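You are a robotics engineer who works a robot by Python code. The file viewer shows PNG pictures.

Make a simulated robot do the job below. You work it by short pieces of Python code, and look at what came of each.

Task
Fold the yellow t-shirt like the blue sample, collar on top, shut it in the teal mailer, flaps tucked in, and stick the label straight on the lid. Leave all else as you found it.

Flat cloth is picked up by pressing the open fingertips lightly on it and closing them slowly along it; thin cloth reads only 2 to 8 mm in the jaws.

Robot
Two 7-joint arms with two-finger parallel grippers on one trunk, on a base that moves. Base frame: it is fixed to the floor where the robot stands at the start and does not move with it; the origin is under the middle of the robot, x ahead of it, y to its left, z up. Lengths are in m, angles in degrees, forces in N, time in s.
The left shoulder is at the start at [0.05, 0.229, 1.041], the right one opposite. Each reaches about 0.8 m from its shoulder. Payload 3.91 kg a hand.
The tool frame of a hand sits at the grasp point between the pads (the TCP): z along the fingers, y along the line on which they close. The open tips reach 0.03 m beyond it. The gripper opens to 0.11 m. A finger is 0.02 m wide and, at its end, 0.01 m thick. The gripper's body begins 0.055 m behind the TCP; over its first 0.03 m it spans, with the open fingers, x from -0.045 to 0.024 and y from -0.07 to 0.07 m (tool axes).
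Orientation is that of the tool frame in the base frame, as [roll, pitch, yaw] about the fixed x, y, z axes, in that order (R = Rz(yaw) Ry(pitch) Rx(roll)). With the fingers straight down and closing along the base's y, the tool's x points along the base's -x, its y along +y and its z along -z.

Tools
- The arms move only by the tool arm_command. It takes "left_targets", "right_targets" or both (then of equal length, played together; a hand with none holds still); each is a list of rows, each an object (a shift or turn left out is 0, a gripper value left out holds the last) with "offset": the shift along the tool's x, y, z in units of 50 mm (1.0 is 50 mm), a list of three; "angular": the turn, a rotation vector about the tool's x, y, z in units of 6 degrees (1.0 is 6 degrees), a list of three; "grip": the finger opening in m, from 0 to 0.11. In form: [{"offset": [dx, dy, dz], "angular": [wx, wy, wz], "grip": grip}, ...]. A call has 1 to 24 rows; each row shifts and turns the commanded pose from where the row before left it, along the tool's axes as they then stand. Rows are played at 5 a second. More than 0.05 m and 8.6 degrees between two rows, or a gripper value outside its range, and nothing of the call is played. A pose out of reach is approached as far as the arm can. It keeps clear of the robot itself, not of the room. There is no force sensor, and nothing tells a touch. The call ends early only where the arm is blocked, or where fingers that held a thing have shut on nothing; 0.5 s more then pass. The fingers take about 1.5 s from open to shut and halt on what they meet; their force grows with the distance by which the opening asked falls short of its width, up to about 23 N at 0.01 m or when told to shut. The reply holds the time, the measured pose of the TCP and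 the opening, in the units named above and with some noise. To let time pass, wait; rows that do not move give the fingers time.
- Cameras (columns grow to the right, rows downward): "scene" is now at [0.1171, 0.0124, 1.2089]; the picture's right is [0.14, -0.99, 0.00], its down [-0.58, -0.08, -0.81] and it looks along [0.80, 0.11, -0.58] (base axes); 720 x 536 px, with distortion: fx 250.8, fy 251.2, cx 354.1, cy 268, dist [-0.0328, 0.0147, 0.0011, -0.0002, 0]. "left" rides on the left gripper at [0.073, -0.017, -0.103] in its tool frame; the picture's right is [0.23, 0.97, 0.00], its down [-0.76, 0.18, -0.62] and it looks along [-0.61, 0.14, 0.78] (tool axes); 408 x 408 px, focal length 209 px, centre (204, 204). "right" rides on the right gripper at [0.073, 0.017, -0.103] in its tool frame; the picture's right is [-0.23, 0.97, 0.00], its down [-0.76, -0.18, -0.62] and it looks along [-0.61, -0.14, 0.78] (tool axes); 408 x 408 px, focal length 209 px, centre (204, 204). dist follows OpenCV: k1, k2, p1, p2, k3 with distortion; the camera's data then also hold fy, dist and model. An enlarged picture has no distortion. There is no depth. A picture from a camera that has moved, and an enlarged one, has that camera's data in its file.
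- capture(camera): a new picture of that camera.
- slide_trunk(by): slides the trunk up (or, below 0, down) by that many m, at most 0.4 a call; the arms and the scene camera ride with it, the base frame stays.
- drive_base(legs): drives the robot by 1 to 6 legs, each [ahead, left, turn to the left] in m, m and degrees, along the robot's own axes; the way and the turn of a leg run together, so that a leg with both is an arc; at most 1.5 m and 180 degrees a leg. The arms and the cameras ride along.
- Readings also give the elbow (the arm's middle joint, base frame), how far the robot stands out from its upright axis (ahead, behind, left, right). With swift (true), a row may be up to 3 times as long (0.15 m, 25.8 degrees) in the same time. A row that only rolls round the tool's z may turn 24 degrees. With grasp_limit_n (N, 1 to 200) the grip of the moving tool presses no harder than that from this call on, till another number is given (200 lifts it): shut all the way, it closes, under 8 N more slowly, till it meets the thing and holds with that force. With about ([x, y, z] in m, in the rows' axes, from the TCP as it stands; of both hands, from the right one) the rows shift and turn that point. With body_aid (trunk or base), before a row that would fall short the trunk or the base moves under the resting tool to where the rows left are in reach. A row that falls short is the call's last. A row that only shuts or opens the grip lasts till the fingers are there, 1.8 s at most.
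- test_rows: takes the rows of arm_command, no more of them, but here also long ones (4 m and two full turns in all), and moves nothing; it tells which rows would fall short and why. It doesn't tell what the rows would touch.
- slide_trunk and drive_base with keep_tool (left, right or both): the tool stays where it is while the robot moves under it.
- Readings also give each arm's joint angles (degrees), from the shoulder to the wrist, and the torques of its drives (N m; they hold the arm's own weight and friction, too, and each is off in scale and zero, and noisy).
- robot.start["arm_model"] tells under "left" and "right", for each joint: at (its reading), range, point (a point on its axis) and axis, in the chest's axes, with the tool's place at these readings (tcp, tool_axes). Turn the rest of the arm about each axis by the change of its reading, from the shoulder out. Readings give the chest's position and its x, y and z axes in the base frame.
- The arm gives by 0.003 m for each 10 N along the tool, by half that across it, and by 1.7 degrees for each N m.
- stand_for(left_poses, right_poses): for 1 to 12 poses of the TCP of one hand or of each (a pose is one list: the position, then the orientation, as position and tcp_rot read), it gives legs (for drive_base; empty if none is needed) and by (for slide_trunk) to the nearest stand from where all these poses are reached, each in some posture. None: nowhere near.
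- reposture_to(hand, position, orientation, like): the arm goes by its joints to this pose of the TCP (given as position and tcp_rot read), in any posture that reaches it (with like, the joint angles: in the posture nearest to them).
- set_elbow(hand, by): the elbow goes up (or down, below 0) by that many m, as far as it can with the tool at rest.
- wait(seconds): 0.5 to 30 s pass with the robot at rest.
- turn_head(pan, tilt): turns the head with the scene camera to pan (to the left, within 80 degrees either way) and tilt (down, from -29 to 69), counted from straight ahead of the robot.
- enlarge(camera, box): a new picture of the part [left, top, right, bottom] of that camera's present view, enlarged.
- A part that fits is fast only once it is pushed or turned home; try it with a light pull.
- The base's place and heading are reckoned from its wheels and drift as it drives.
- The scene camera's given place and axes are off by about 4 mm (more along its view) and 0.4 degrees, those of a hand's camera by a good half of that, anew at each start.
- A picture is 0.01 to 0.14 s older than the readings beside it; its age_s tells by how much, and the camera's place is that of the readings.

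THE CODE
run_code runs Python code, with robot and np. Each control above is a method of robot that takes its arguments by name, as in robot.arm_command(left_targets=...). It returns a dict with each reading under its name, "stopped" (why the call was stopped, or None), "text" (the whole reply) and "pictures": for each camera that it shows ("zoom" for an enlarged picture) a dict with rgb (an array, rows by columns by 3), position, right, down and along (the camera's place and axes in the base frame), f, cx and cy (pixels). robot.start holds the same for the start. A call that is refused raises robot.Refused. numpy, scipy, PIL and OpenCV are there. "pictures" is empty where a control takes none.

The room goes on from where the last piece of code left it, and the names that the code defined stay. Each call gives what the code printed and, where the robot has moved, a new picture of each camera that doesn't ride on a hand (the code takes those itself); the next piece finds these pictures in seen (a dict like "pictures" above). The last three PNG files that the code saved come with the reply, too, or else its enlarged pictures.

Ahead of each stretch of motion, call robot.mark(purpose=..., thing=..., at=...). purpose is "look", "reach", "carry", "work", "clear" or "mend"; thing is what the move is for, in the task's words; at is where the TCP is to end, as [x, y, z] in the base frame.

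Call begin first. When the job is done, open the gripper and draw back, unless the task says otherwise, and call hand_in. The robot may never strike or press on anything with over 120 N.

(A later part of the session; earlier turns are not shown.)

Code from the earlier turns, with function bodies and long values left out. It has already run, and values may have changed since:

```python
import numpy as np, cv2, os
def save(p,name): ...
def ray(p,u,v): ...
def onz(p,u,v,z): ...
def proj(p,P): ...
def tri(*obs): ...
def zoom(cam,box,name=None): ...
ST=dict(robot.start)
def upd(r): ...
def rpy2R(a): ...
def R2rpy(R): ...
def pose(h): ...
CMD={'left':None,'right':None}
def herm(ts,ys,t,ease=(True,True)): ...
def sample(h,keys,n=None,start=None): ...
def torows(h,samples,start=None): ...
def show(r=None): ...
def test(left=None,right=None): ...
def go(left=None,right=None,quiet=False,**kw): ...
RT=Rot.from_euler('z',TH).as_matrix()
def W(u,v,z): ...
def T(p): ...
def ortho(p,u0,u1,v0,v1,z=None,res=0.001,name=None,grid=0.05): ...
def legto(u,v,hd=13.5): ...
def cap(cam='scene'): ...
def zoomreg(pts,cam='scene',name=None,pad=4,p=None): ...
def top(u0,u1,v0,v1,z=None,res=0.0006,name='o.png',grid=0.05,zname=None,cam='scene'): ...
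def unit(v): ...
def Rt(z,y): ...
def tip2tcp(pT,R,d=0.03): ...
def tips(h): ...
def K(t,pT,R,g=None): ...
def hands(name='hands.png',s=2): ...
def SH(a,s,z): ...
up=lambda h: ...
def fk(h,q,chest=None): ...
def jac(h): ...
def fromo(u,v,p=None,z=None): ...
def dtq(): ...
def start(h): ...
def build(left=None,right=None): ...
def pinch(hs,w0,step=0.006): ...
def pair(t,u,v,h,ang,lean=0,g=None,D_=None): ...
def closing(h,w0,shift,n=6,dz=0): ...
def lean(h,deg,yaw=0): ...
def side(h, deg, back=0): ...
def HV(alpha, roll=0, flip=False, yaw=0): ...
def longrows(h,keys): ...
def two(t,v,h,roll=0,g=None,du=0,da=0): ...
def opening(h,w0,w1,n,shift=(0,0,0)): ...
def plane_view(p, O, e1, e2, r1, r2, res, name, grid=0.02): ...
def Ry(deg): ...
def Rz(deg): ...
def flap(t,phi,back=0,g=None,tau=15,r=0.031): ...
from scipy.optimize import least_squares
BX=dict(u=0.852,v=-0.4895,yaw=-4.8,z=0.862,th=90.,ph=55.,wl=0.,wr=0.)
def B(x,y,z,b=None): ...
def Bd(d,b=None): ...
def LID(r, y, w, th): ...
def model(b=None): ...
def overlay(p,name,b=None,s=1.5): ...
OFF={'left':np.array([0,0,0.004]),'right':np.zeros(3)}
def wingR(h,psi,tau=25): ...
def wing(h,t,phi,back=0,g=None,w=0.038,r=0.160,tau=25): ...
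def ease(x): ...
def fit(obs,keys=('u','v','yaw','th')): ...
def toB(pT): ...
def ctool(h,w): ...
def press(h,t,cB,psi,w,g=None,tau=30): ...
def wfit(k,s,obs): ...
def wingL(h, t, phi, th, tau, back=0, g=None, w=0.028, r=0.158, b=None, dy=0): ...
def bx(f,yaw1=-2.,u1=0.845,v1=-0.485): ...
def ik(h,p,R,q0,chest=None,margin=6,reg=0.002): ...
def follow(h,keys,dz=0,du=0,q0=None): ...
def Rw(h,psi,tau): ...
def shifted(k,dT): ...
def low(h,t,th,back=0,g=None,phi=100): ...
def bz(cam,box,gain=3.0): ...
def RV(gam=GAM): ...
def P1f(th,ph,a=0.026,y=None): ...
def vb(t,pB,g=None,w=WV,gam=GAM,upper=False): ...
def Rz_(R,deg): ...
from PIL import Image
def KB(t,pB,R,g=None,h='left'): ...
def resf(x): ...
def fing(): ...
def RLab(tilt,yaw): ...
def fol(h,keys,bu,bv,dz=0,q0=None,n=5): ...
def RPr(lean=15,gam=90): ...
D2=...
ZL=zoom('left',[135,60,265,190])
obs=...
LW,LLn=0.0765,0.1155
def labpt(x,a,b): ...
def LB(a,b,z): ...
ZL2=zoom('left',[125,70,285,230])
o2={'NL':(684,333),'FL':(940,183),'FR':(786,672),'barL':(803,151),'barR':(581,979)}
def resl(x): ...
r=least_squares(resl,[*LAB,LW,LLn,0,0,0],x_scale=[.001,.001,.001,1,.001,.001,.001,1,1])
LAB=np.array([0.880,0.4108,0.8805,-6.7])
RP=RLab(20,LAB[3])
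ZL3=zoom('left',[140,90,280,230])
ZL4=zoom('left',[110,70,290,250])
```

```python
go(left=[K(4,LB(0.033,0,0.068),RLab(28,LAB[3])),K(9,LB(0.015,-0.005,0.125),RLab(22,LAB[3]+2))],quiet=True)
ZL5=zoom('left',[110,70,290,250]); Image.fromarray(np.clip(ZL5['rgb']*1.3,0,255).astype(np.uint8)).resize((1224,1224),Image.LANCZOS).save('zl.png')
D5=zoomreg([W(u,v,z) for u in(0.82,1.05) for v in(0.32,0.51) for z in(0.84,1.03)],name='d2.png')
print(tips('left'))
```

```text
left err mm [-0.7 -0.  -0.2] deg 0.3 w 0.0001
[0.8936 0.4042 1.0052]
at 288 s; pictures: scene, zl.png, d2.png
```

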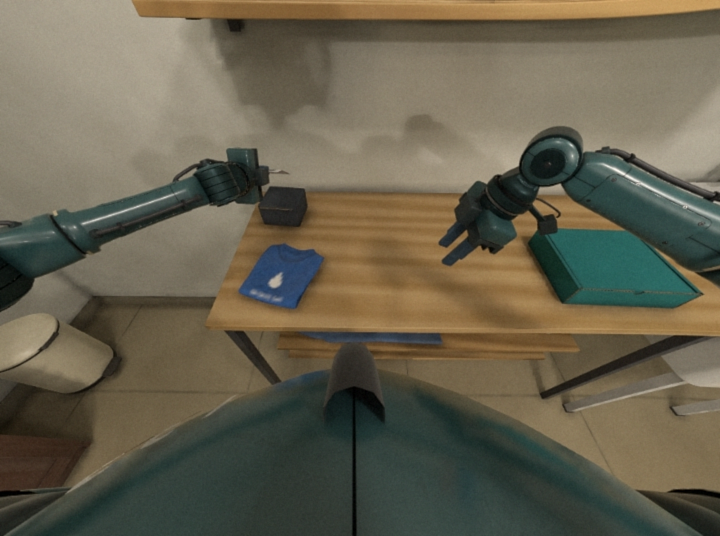

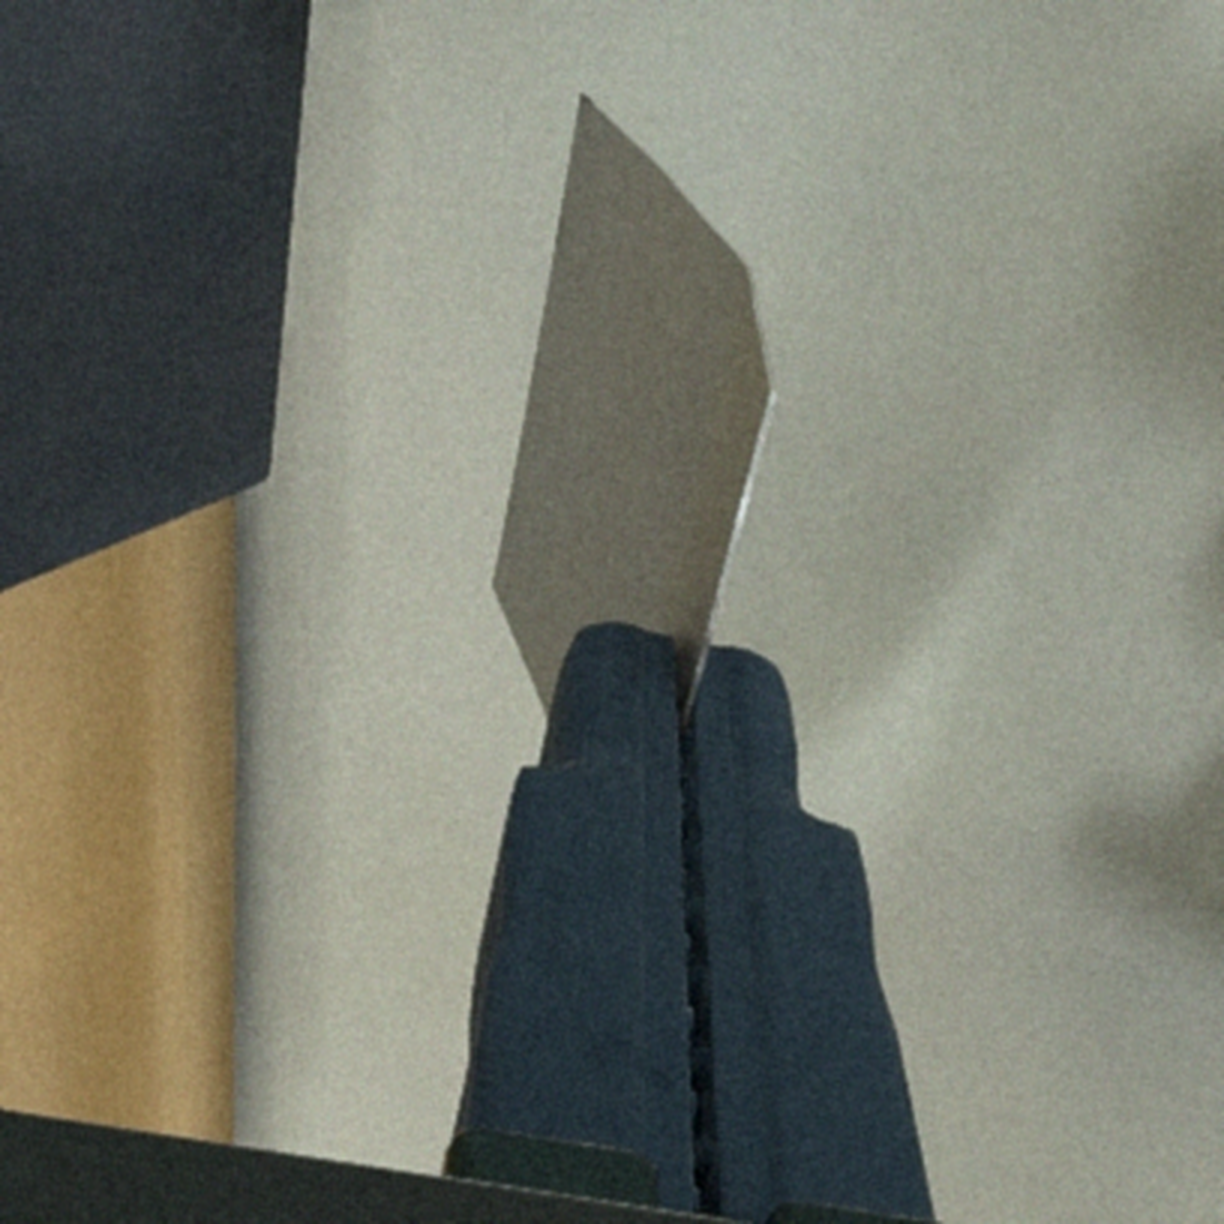

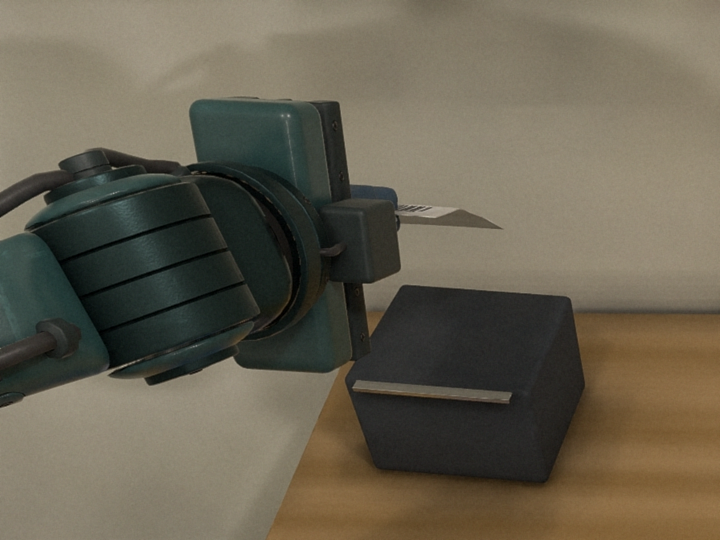

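```python
p,Rl=pose('left')
def intool(pic,uv,x,h='left'):
    p,Rl=pose(h); o,d=ray(pic,*uv); o=Rl.T@(o-p); d=Rl.T@d; return o+d*(x-o[0])/d[0]
pts=[intool(ZL5,np.array(uv)/3,0.038) for uv in[(772,390),(748,267),(700,213),(650,160),(583,94)]]
for a in pts: print(np.round(a,4))
print('len',[round(np.linalg.norm(b-a),4) for a,b in zip(pts,pts[1:])],'ang',[round(np.degrees(np.arctan2(-(b-a)[1],(b-a)[2])),1) for a,b in zip(pts,pts[1:])])
print('FR',intool(ZL5,np.array((493,583))/3,-0.038))
Zt=zoom('left',[180,78,235,133]); Image.fromarray(np.clip(Zt['rgb']*1.3,0,255).astype(np.uint8)).resize((816,816),Image.LANCZOS).save('zl.png')
Ds=zoom('scene',[255,155,300,189],'d2.png')
```

```text
[0.038  0.0007 0.0128]
[0.038  0.0011 0.0498]
[ 0.038  -0.0032  0.0681]
[ 0.038  -0.0087  0.0893]
[ 0.038  -0.018   0.1218]
len [np.float64(0.037), np.float64(0.0188), np.float64(0.022), np.float64(0.0338)] ang [np.float64(-0.6), np.float64(13.3), np.float64(14.5), np.float64(15.9)]
FR [-0.038  -0.0181  0.1241]
at 288 s; pictures: zl.png, d2.png
```

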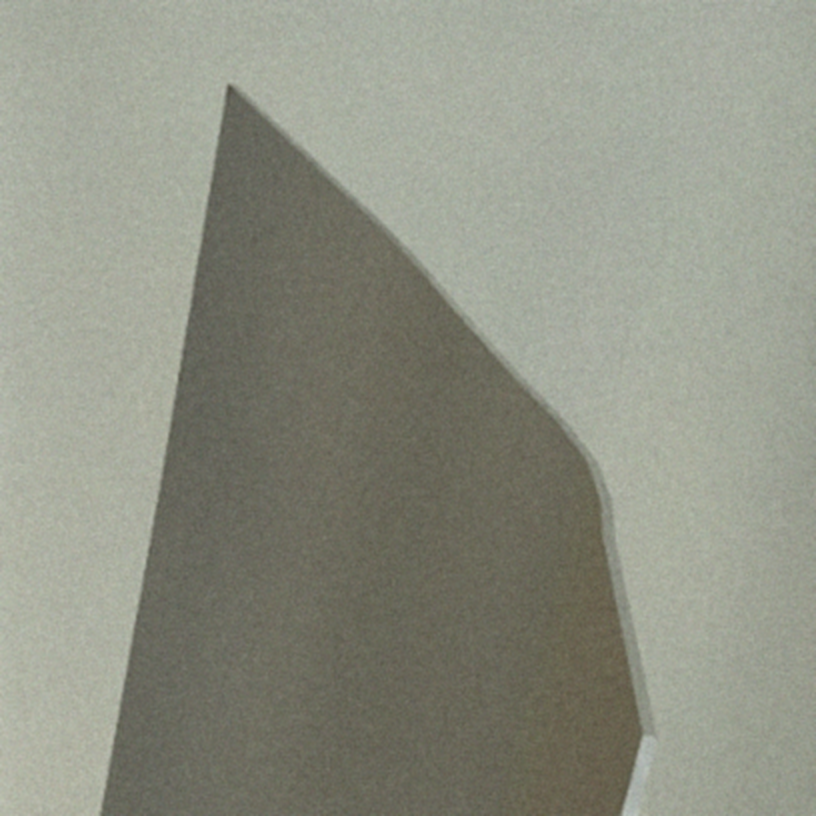

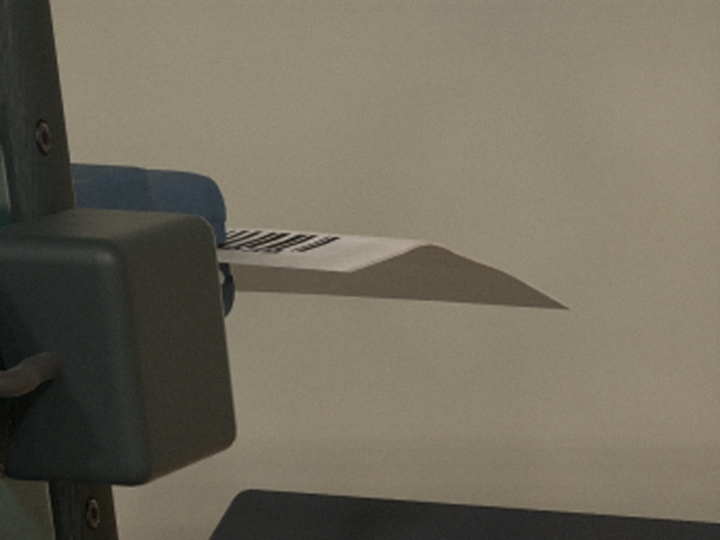

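```python
robot.mark(purpose='carry',thing='label, to the lid of the teal mailer',at=[float(x) for x in K(0,B(-0.142,0,0.012),RLab(30,BX['yaw']))[1]])
dd,dh=legto(0.18,-0.50); print(dd,dh)
r=upd(robot.drive_base(legs=[[float(dd[0]),float(dd[1]),float(dh)]])); print(r['stopped']); CMD['left']=CMD['right']=None; show()
print(T([*ST['robot x, y, heading'][:2],0]),tips('left'),tips('right'))
Z=zoomreg([RT@B(x,y,z) for x in(0.03,-0.25) for y in(0.17,-0.17) for z in(-0.064,0.02)]); Image.fromarray(Z['rgb']).resize((1440,1080),Image.LANCZOS).save('z.png')
L,R=hands()
```

```text
[-0.007  -0.6764] -0.09999999999999964
None
t 294.7 stopped None
  left [ 0.902  -0.0621  1.0164] [112.2, 0.2, 98.7] w 0.0001 q [72.9, 44.3, -81.9, 87.8, 17.3, -40.9, -19.9] el [0.4581, 0.0411, 1.1161]
  right [ 0.7642 -0.5242  1.0001] [-174.7, 19.9, -78.7] w 0.0349 q [66.4, 55.7, -61.7, 112.7, 87.9, -83.2, -33.7] el [0.6232, -0.852, 1.115]
  base [0.2883, -0.4426, 13.7] chest [0.291, -0.4425, 1.182] out [0.72, 0.3, 0.5, 0.54]
[ 0.177  -0.4977  0.    ] [ 0.8903 -0.2733  1.0051] [ 0.6239 -0.6781  0.972 ]
at 295 s; pictures: scene, z.png, hands.png
```

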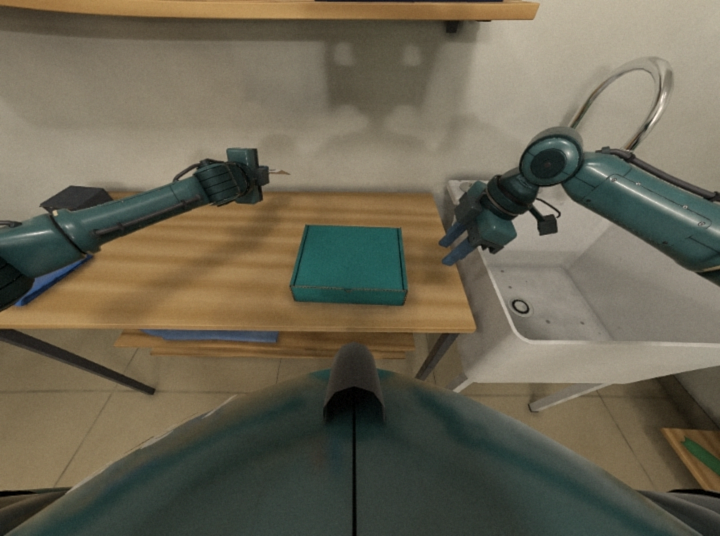

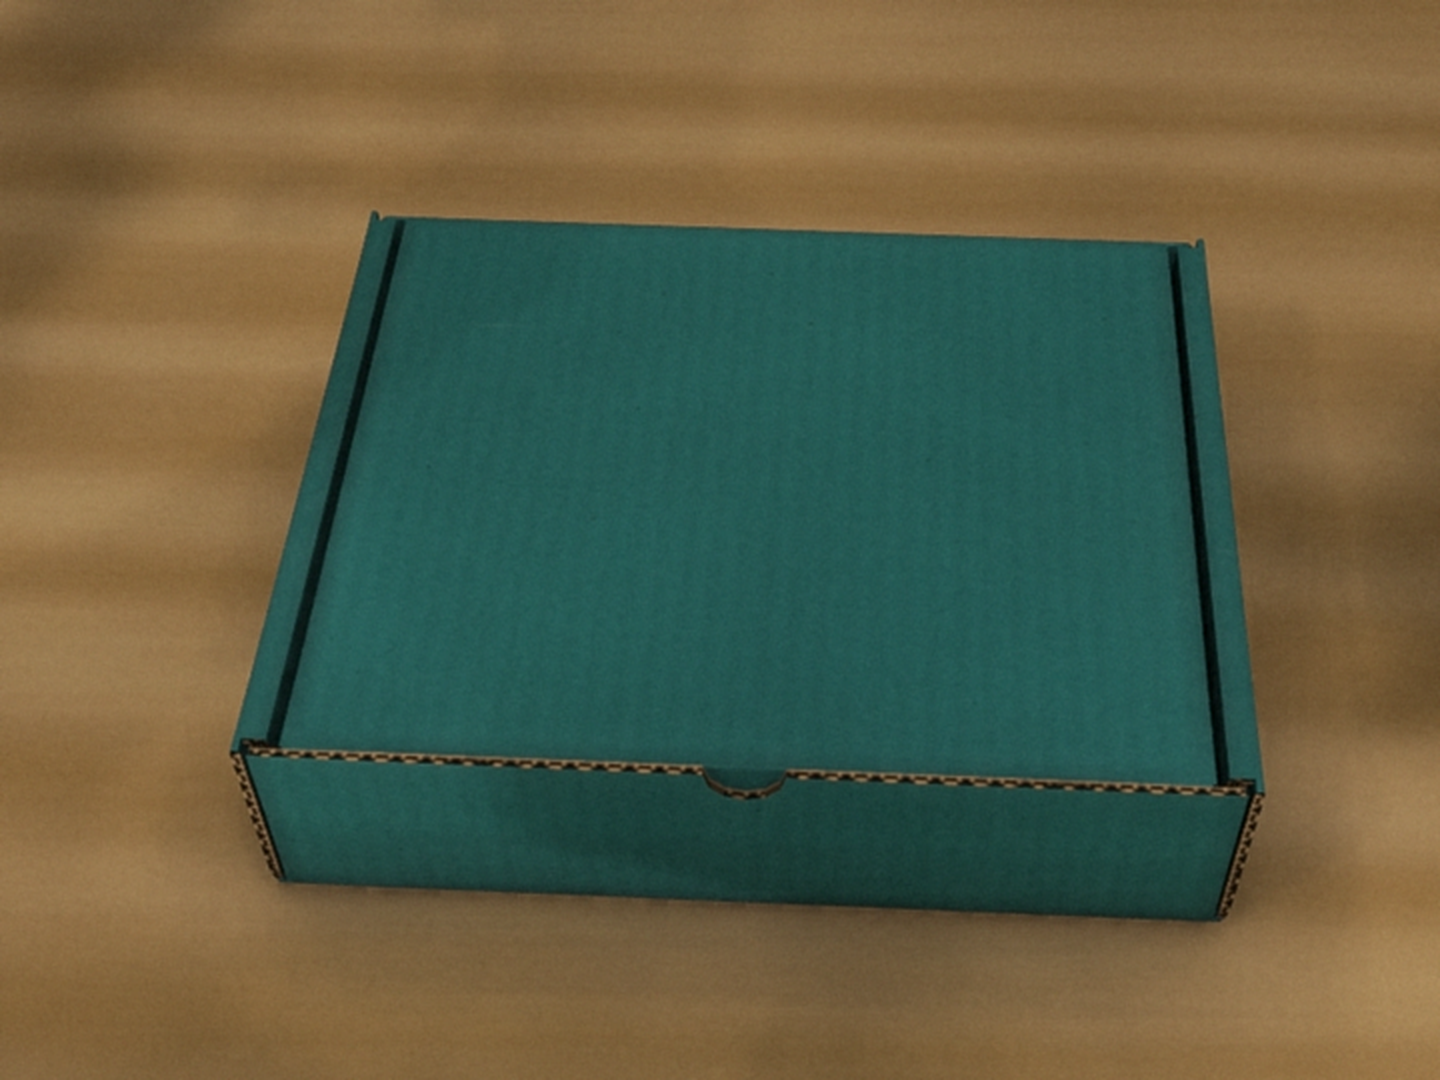

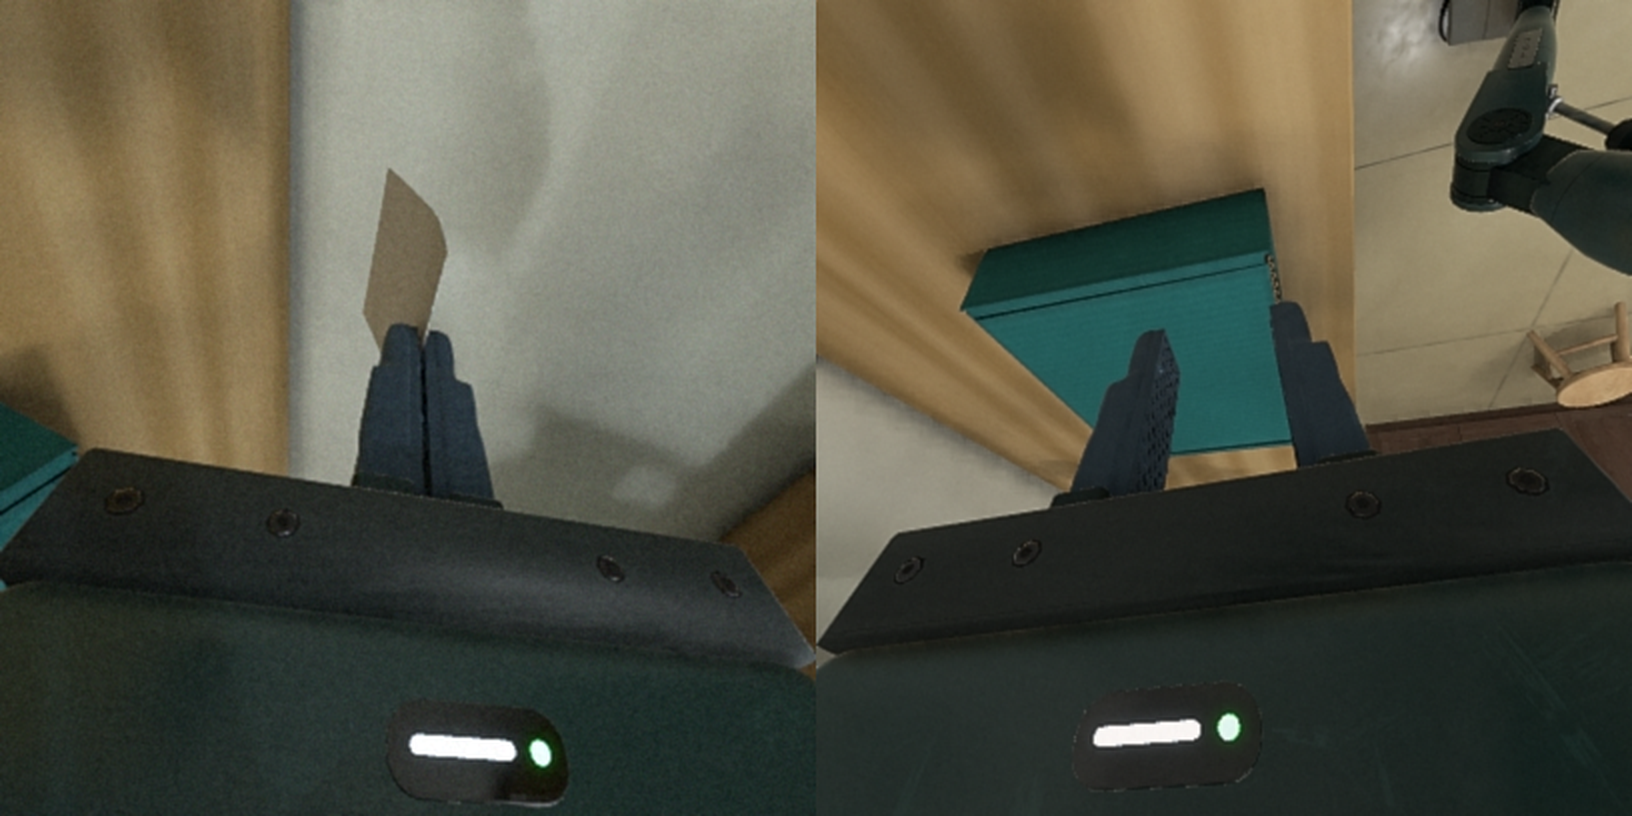

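```python
BX['th']=0
fit([(Z,n,np.array(uv)/2) for n,uv in[('FLt',(230,752)),('FRt',(1266,795)),('FLb',(275,881)),('FRb',(1228,920)),('BLt',(372,211)),('BRt',(1204,240))]],keys=('u','v','yaw'))
XF=-0.0485
def lay(t,beta,tau,dz=0,dy=0,g=None,yaw=None):
    b=np.radians(beta); a=np.radians(tau)
    pB=(XF-0.0757*np.cos(b)-0.02*np.cos(a),dy,ZL0+0.0757*np.sin(b)+0.02*np.sin(a)+dz)
    return K(t,B(*pB)+OFF['left'],RLab(tau,BX['yaw']+(DY if yaw is None else yaw)),g)
ZL0=0.0; DY=0.0; OFF['left']=np.array([-0.002,-0.006,0.006])
kl=[K(6,B(-0.045,0.09,0.125),RLab(19,BX['yaw']-1)),lay(13,30,15,dz=0.022)]
kr=[K(13,B(-0.0865,-0.11,0.085),RPr(20,90),0.028)]
r=test(kl,kr)
if 'every row' in r['text']:
    go(kl,kr)
    L,R=hands()
    Z=zoomreg([RT@B(x,y,z) for x in(0.03,-0.25) for y in(0.17,-0.17) for z in(-0.064,0.1)],name='z.png')
```

```text
{'u': 0.8316, 'v': -0.4943, 'yaw': -2.6844, 'z': 0.862, 'th': 0, 'ph': 86, 'wl': 88, 'wr': 88} rms 0.83
every row is in reach
left err mm [ 0.1 -0.4 -0.6] deg 0.3 w 0.0001
right err mm [-0.3  0.2 -0.6] deg 0.3 w 0.0279
t 297.6 stopped None
  left [ 0.7641 -0.3237  0.9402] [104.8, 0.2, 100.7] w 0.0001 q [54.3, 19.6, -91.4, 109.6, -21.4, -87.7, 0.7] el [0.5021, -0.0689, 1.007]
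  right [ 0.8613 -0.4207  0.9746] [-179.9, 19.8, -79.3] w 0.0279 q [72.8, 28.0, -66.0, 74.5, 84.9, -86.4, -44.7] el [0.688, -0.716, 1.1051]
  base [0.2883, -0.4427, 13.7] chest [0.2912, -0.4426, 1.1815] out [0.62, 0.3, 0.37, 0.43]
at 298 s; pictures: scene, hands.png, z.png
```

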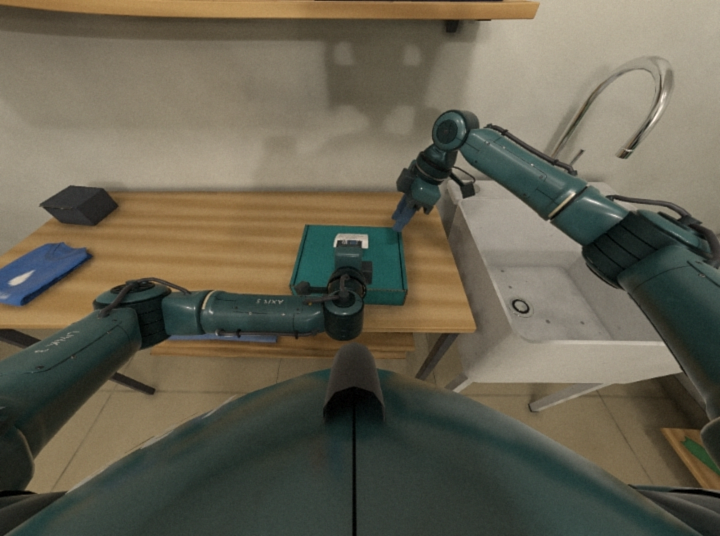

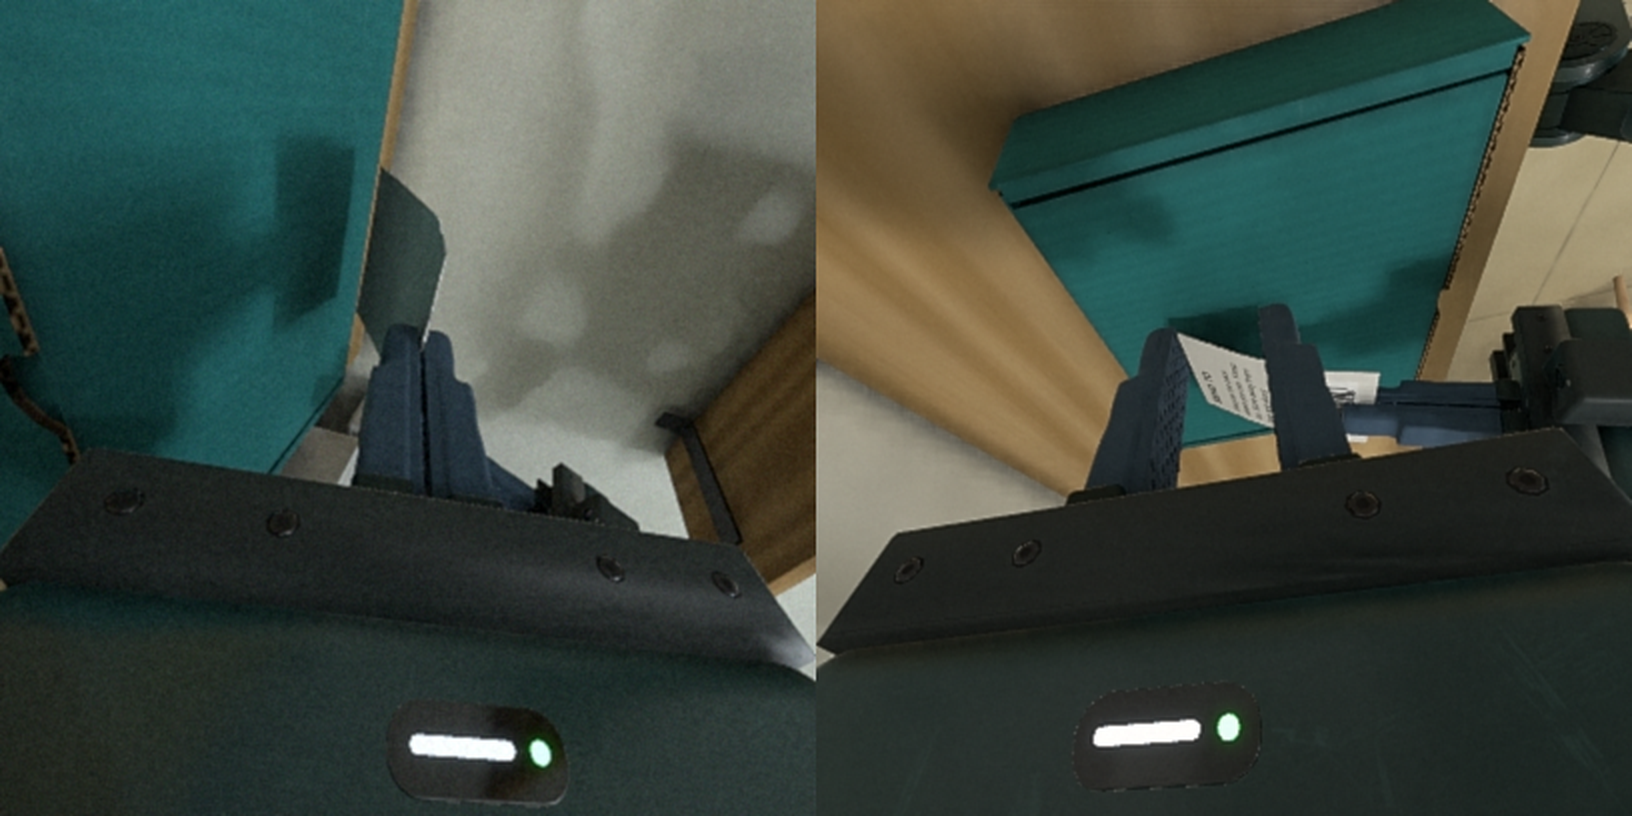

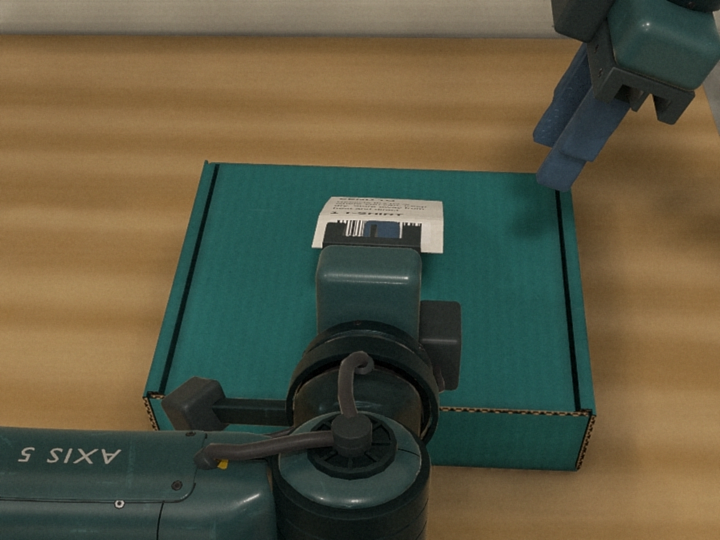

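```python
Zs=zoomreg([RT@B(x,y,z) for x in(0.01,-0.16) for y in(0.145,-0.145) for z in(0,0.06)]); Image.fromarray(Zs['rgb']).resize((1440,1080),Image.LANCZOS).save('z.png')
Zr=zoom('right',[160,125,320,285]); Image.fromarray(np.clip(Zr['rgb']*1.2,0,255).astype(np.uint8)).resize((1224,1224),Image.LANCZOS).save('zr.png')
Image.fromarray(np.clip(R['rgb']*1.3,0,255).astype(np.uint8)).resize((1224,1224),Image.LANCZOS).save('r.png')
```

```text
at 298 s; pictures: z.png, zr.png, r.png
```

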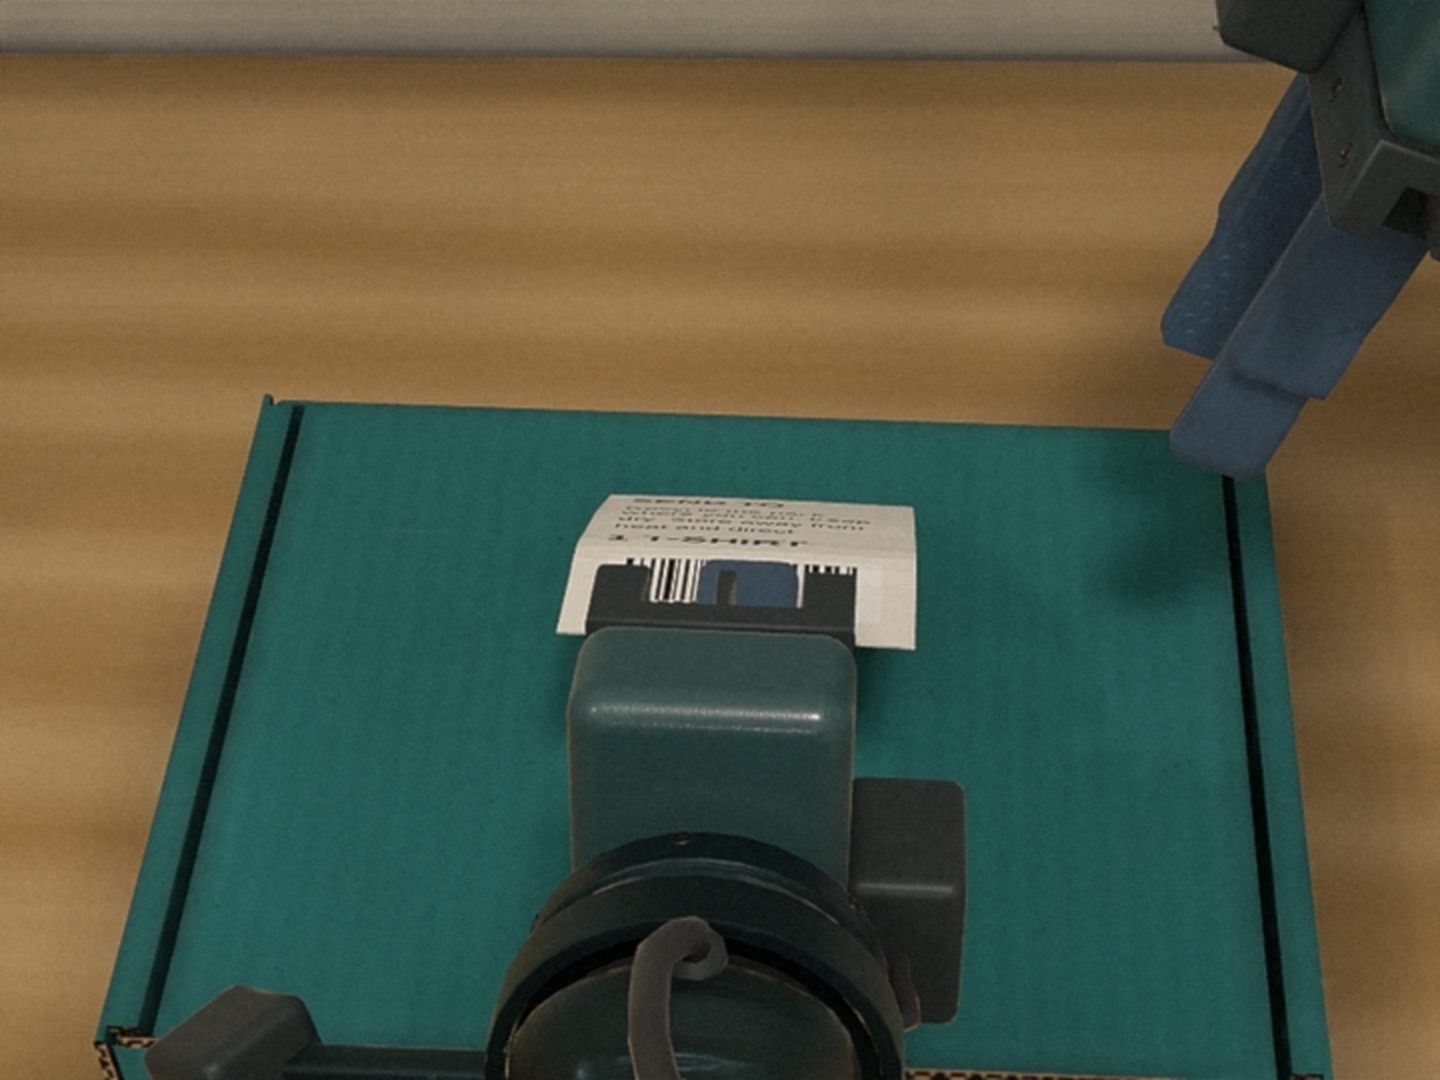

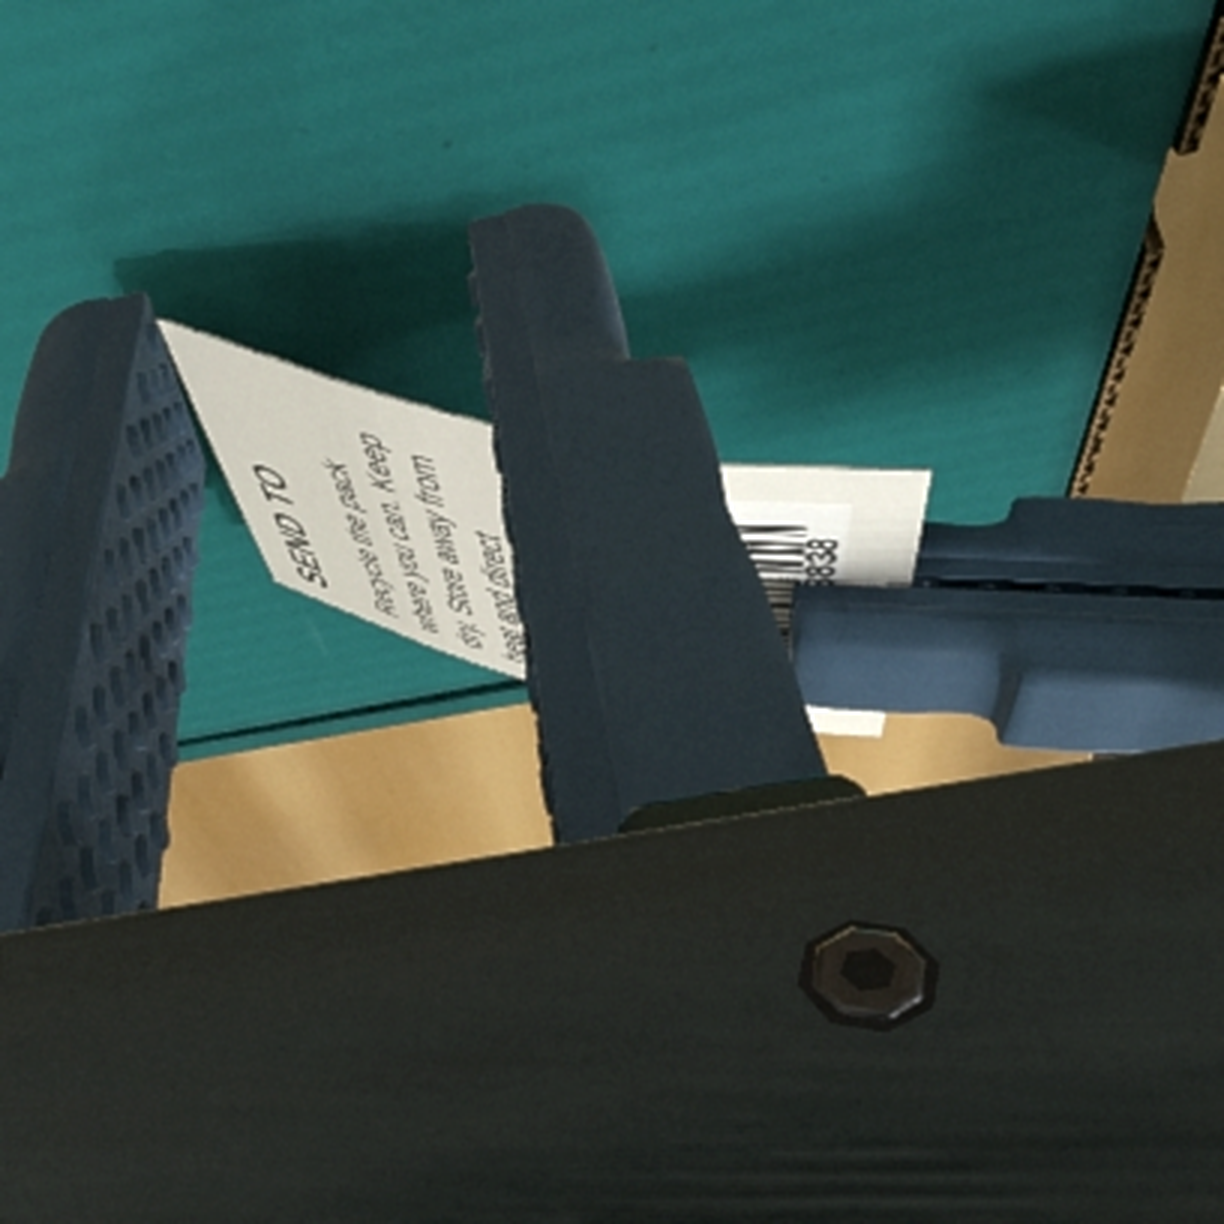

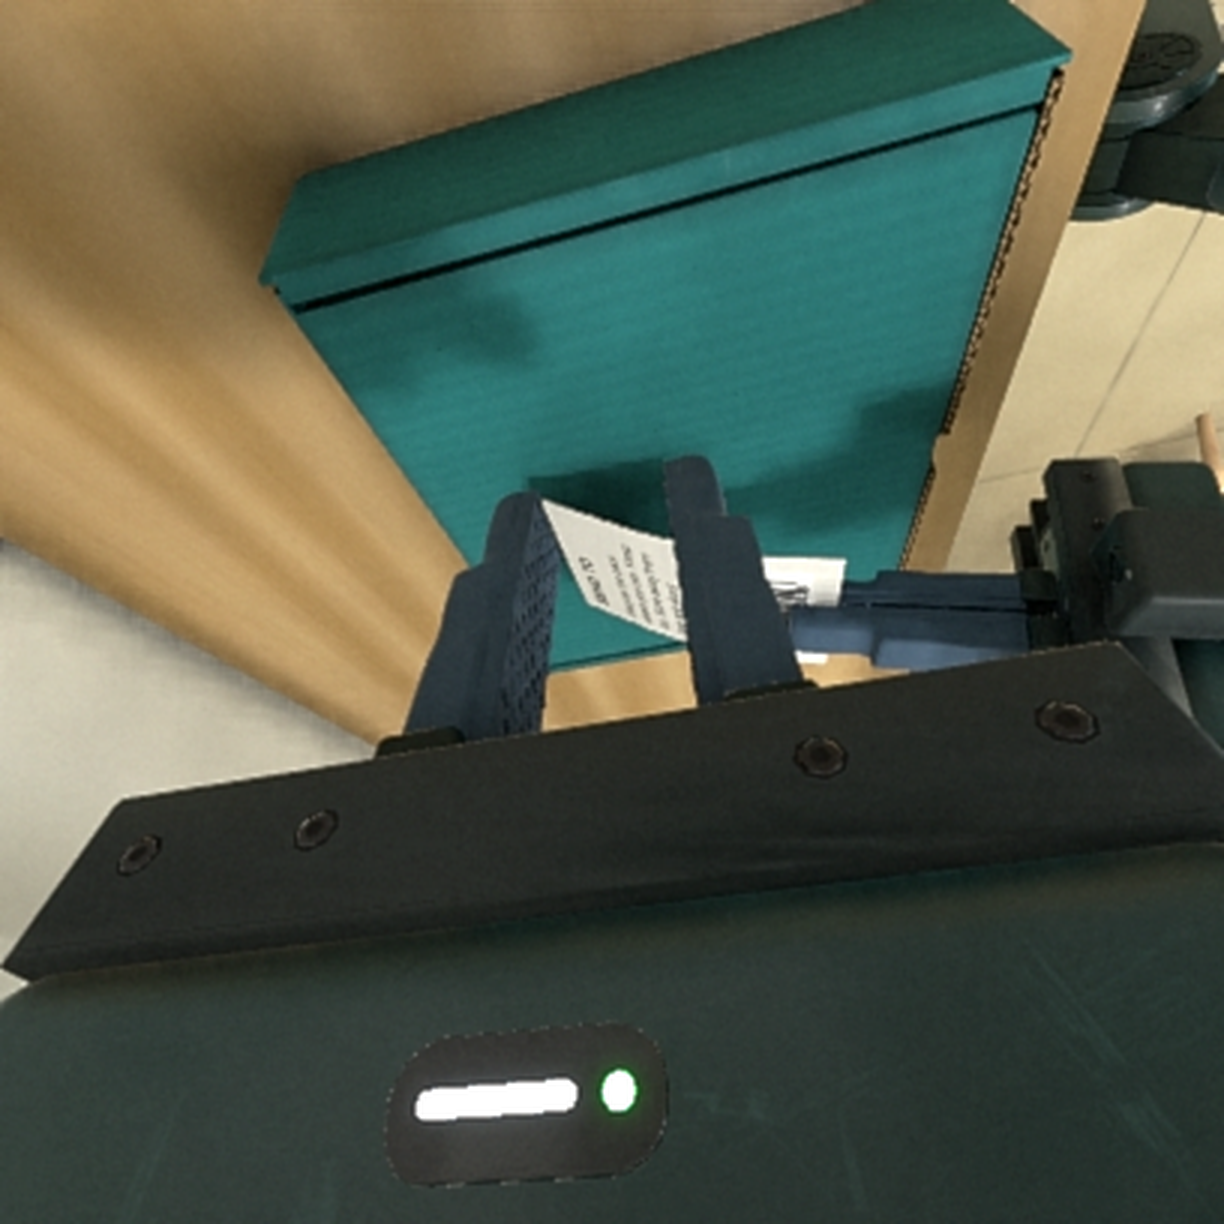

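```python
def resr(x):
    b=dict(BX); b.update(u=x[0],v=x[1],z=x[2],yaw=x[3])
    O=[(R,(0.002,-0.1355,0),(260,279)),(R,(-0.215,-0.1355,0),(1072,54)),(R,(0.002,-0.1355,-0.064),(299,177)),(Zr,(-0.2135,-x[4],0),(1185,153)),(Zr,(-0.2135,x[4],0),(1151,250))]
    return np.concatenate([proj(p,RT@B(*q,b))[0]-np.array(uv)/3 for p,q,uv in O])
r=least_squares(resr,[BX['u'],BX['v'],BX['z'],BX['yaw'],0.012],x_scale=[.001,.001,.001,1,.001]); print(r.x,r.x[:3]-B(0,0,0),np.round(r.fun,1))
OFF['right']=r.x[:3]-B(0,0,0)
print('scene check',proj(Zs,RT@B(0.002,0.1355,0))*2,proj(Zs,RT@B(-0.215,0.1355,0))*2)
Zr2=dict(Zr); Zr2['position']=np.array(Zr['position'])-RT@OFF['right']
C={}
for k,a,b in[('FL',(610,494),(275,581)),('FR',(914,507),(155,317)),('NL',(556,632),(881,737)),('NR',(916,650),(932,470))]:
    X,e=tri((Zs,a[0]/2,a[1]/2),(Zr2,b[0]/3,b[1]/3)); C[k]=toB(T(X)); print(k,np.round(C[k],4),np.round(e,4))
for a,b in(('NL','FL'),('NR','FR')): d=C[b]-C[a]; print('side yaw',np.degrees(np.arctan2(d[1],d[0])))
for a,b in(('NR','NL'),('FR','FL')): d=C[b]-C[a]; print('end yaw',np.degrees(np.arctan2(-d[0],d[1])),'roll',np.degrees(np.arctan2(d[2],d[1])),'w',np.linalg.norm(d))
p,Rl=pose('left'); print('told near edge',toB(T(p+Rl@np.array([0,0.0007,0.0128]))))
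```

```text
[ 0.8344 -0.5013  0.8623 -2.8004  0.0114] [ 0.0028 -0.007   0.0003] [ 0.1  0.2 -1.  -1.1  0.9 -0.9 -0.5  0.3  0.7  0.8]
scene check [[266.7974 397.6769]] [[  96.5677 1041.4828]]
FL [-0.0512  0.0358  0.0174] [0.0001 0.0001]
FR [-0.0523 -0.0416  0.0174] [0.0001 0.0001]
NL [-0.1523  0.0359  0.0697] [0.0003 0.0003]
NR [-0.1536 -0.041   0.0696] [0.0005 0.0005]
side yaw -0.10489434156587633
side yaw -0.3192601345250631
end yaw -0.9765870393206142 roll 0.09707055510536457 w 0.0769323922161648
end yaw -0.7881329258176331 roll 0.03644447018516858 w 0.07730813181609332
told near edge [-0.1515 -0.0066  0.0756]
at 298 s; pictures: none, as the robot has not moved
```

```python
OFF['left']=np.array([0.001,-0.0038,0.006]); DY=0.5
robot.mark(purpose='carry',thing='label, laid on the lid',at=[float(x) for x in lay(0,1.5,30)[1]])
kl=[lay(4,34,15),lay(7,23,19.5),lay(10,11,25.5),lay(13,1.5,30)]
def KR(t,pB,R,g=None): return K(t,B(*pB)+OFF['right'],R,g)
kr=[KR(13,(-0.0845,-0.02,0.035),RPr(18,90))]
r=test(kl,kr)
if 'every row' in r['text']:
    go(kl,kr,quiet=True)
    L,R=hands()
    Zs=zoomreg([RT@B(x,y,z) for x in(0.01,-0.16) for y in(0.145,-0.145) for z in(0,0.06)],name='z.png')
    Zl=zoom('left',[110,50,290,230]); Image.fromarray(np.clip(Zl['rgb']*1.3,0,255).astype(np.uint8)).resize((816,816),Image.LANCZOS).save('zl.png')
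```

```text
every row is in reach
left err mm [ 0.1 -0.9 -0.3] deg 0.3 w 0.0001
right err mm [-0.4 -0.8  0.2] deg 0.3 w 0.0279
at 301 s; pictures: scene, hands.png, z.png, zl.png
```

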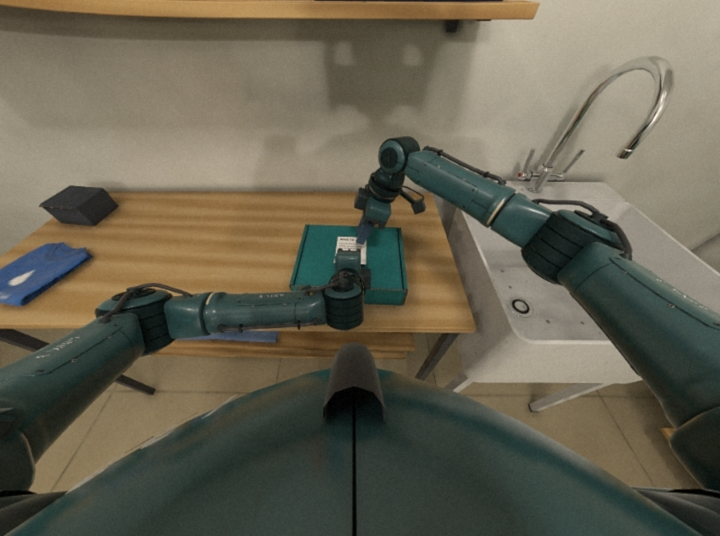

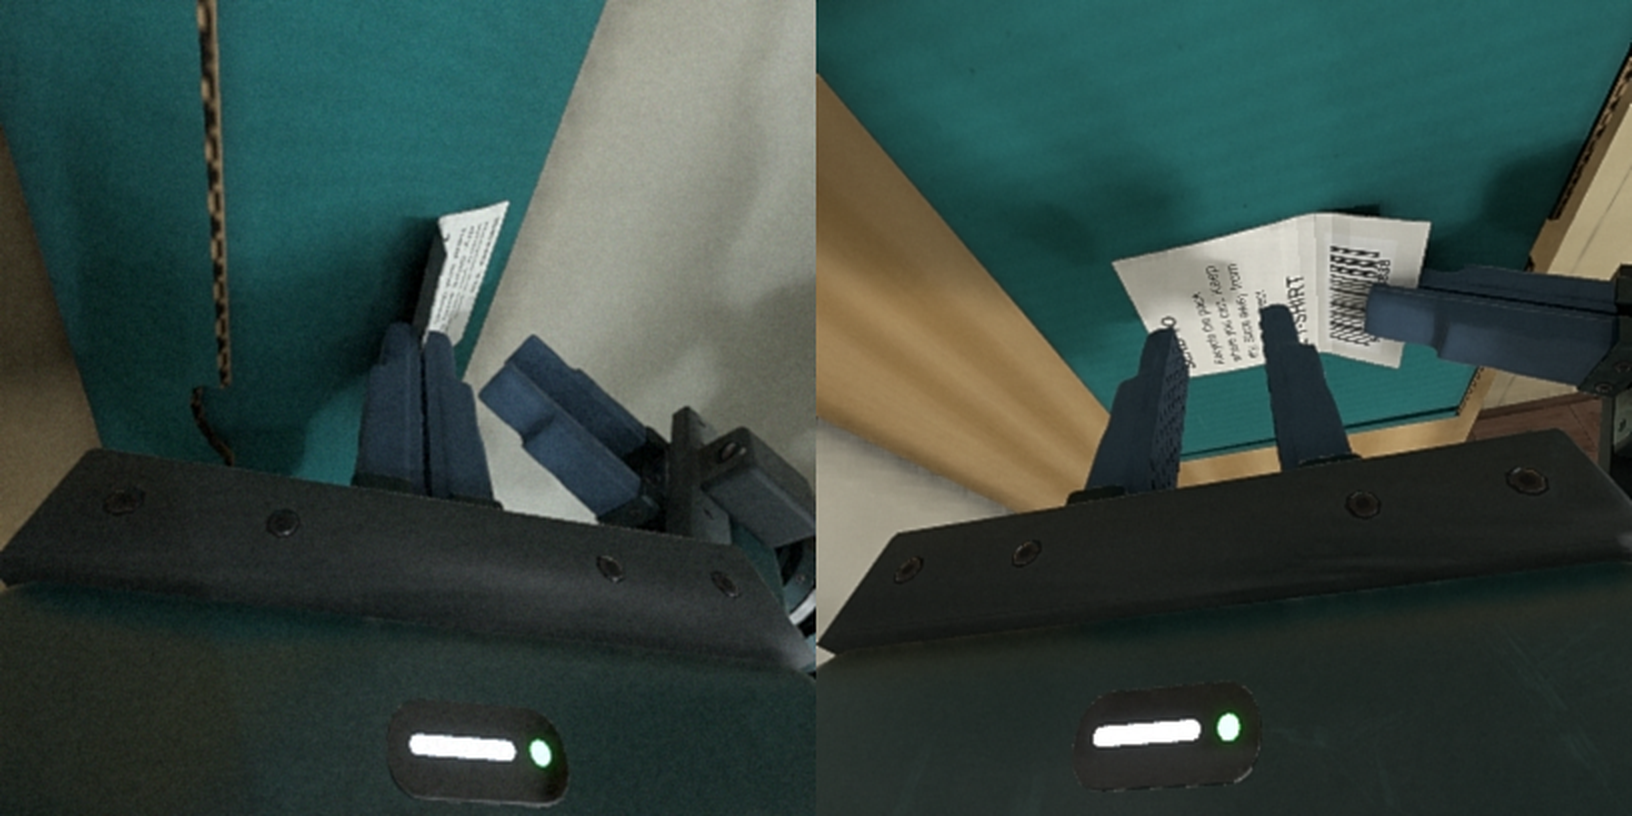

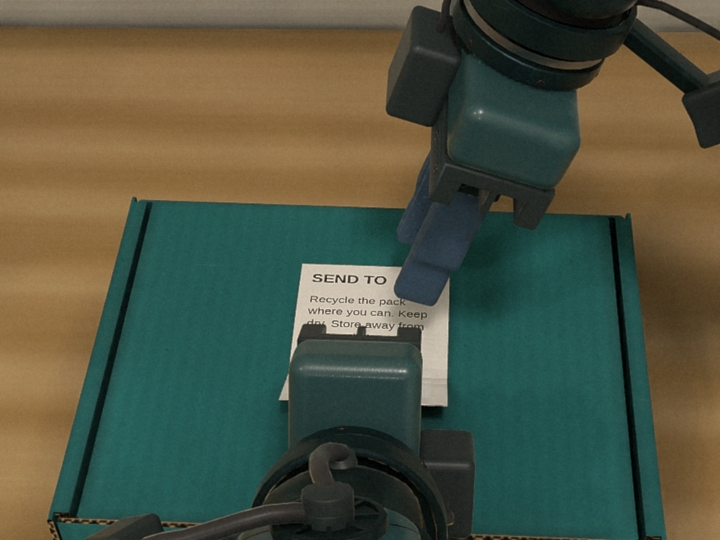

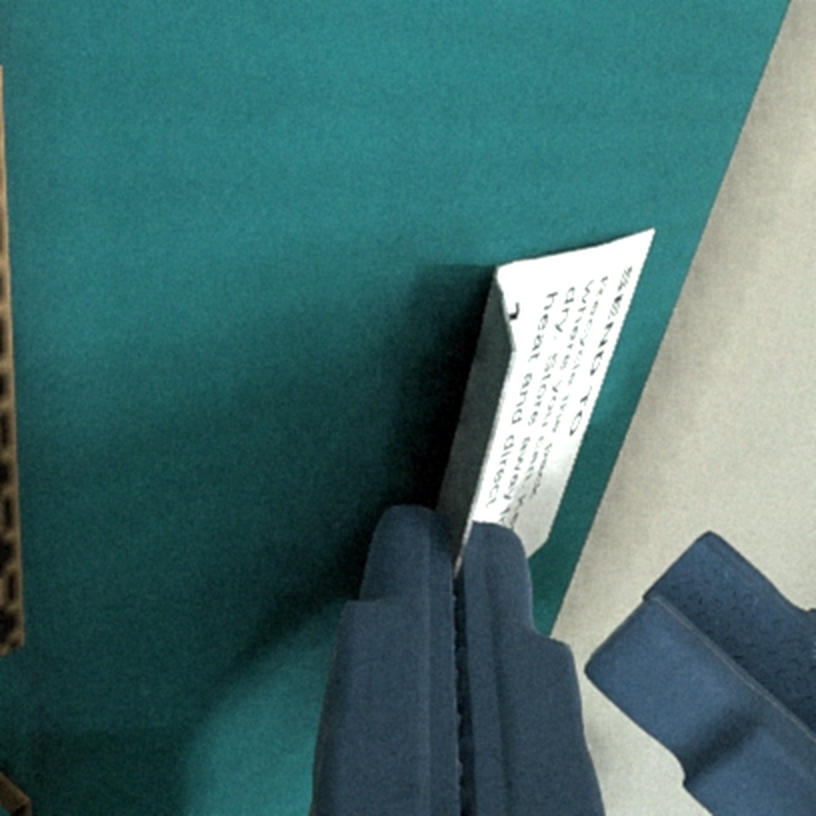

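```python
plane_view(Zs,B(0,0,0.001),Bd([0,-1,0]),Bd([1,0,0]),(-0.15,0.15),(-0.23,0.02),0.00025,'pv.png',grid=0.02)
for k,uv in[('FL',(301.5,263.5)),('FR',(449,269))]: print(k,toB(T(onz(Zs,*uv,0.863))))
Rr2=dict(R); Rr2['position']=np.array(R['position'])-RT@OFF['right']
for k,uv in[('FR',(1112-816,262)),('J1R',(1308-816,213))]: print(k,toB(T(onz(Rr2,uv[0]/2,uv[1]/2,0.863))))
```

```text
FL [-0.0459  0.0388  0.001 ]
FR [-0.0463 -0.0381  0.001 ]
FR [-0.0464 -0.0383  0.001 ]
J1R [-0.1215 -0.039   0.001 ]
at 301 s; pictures: pv.png
```

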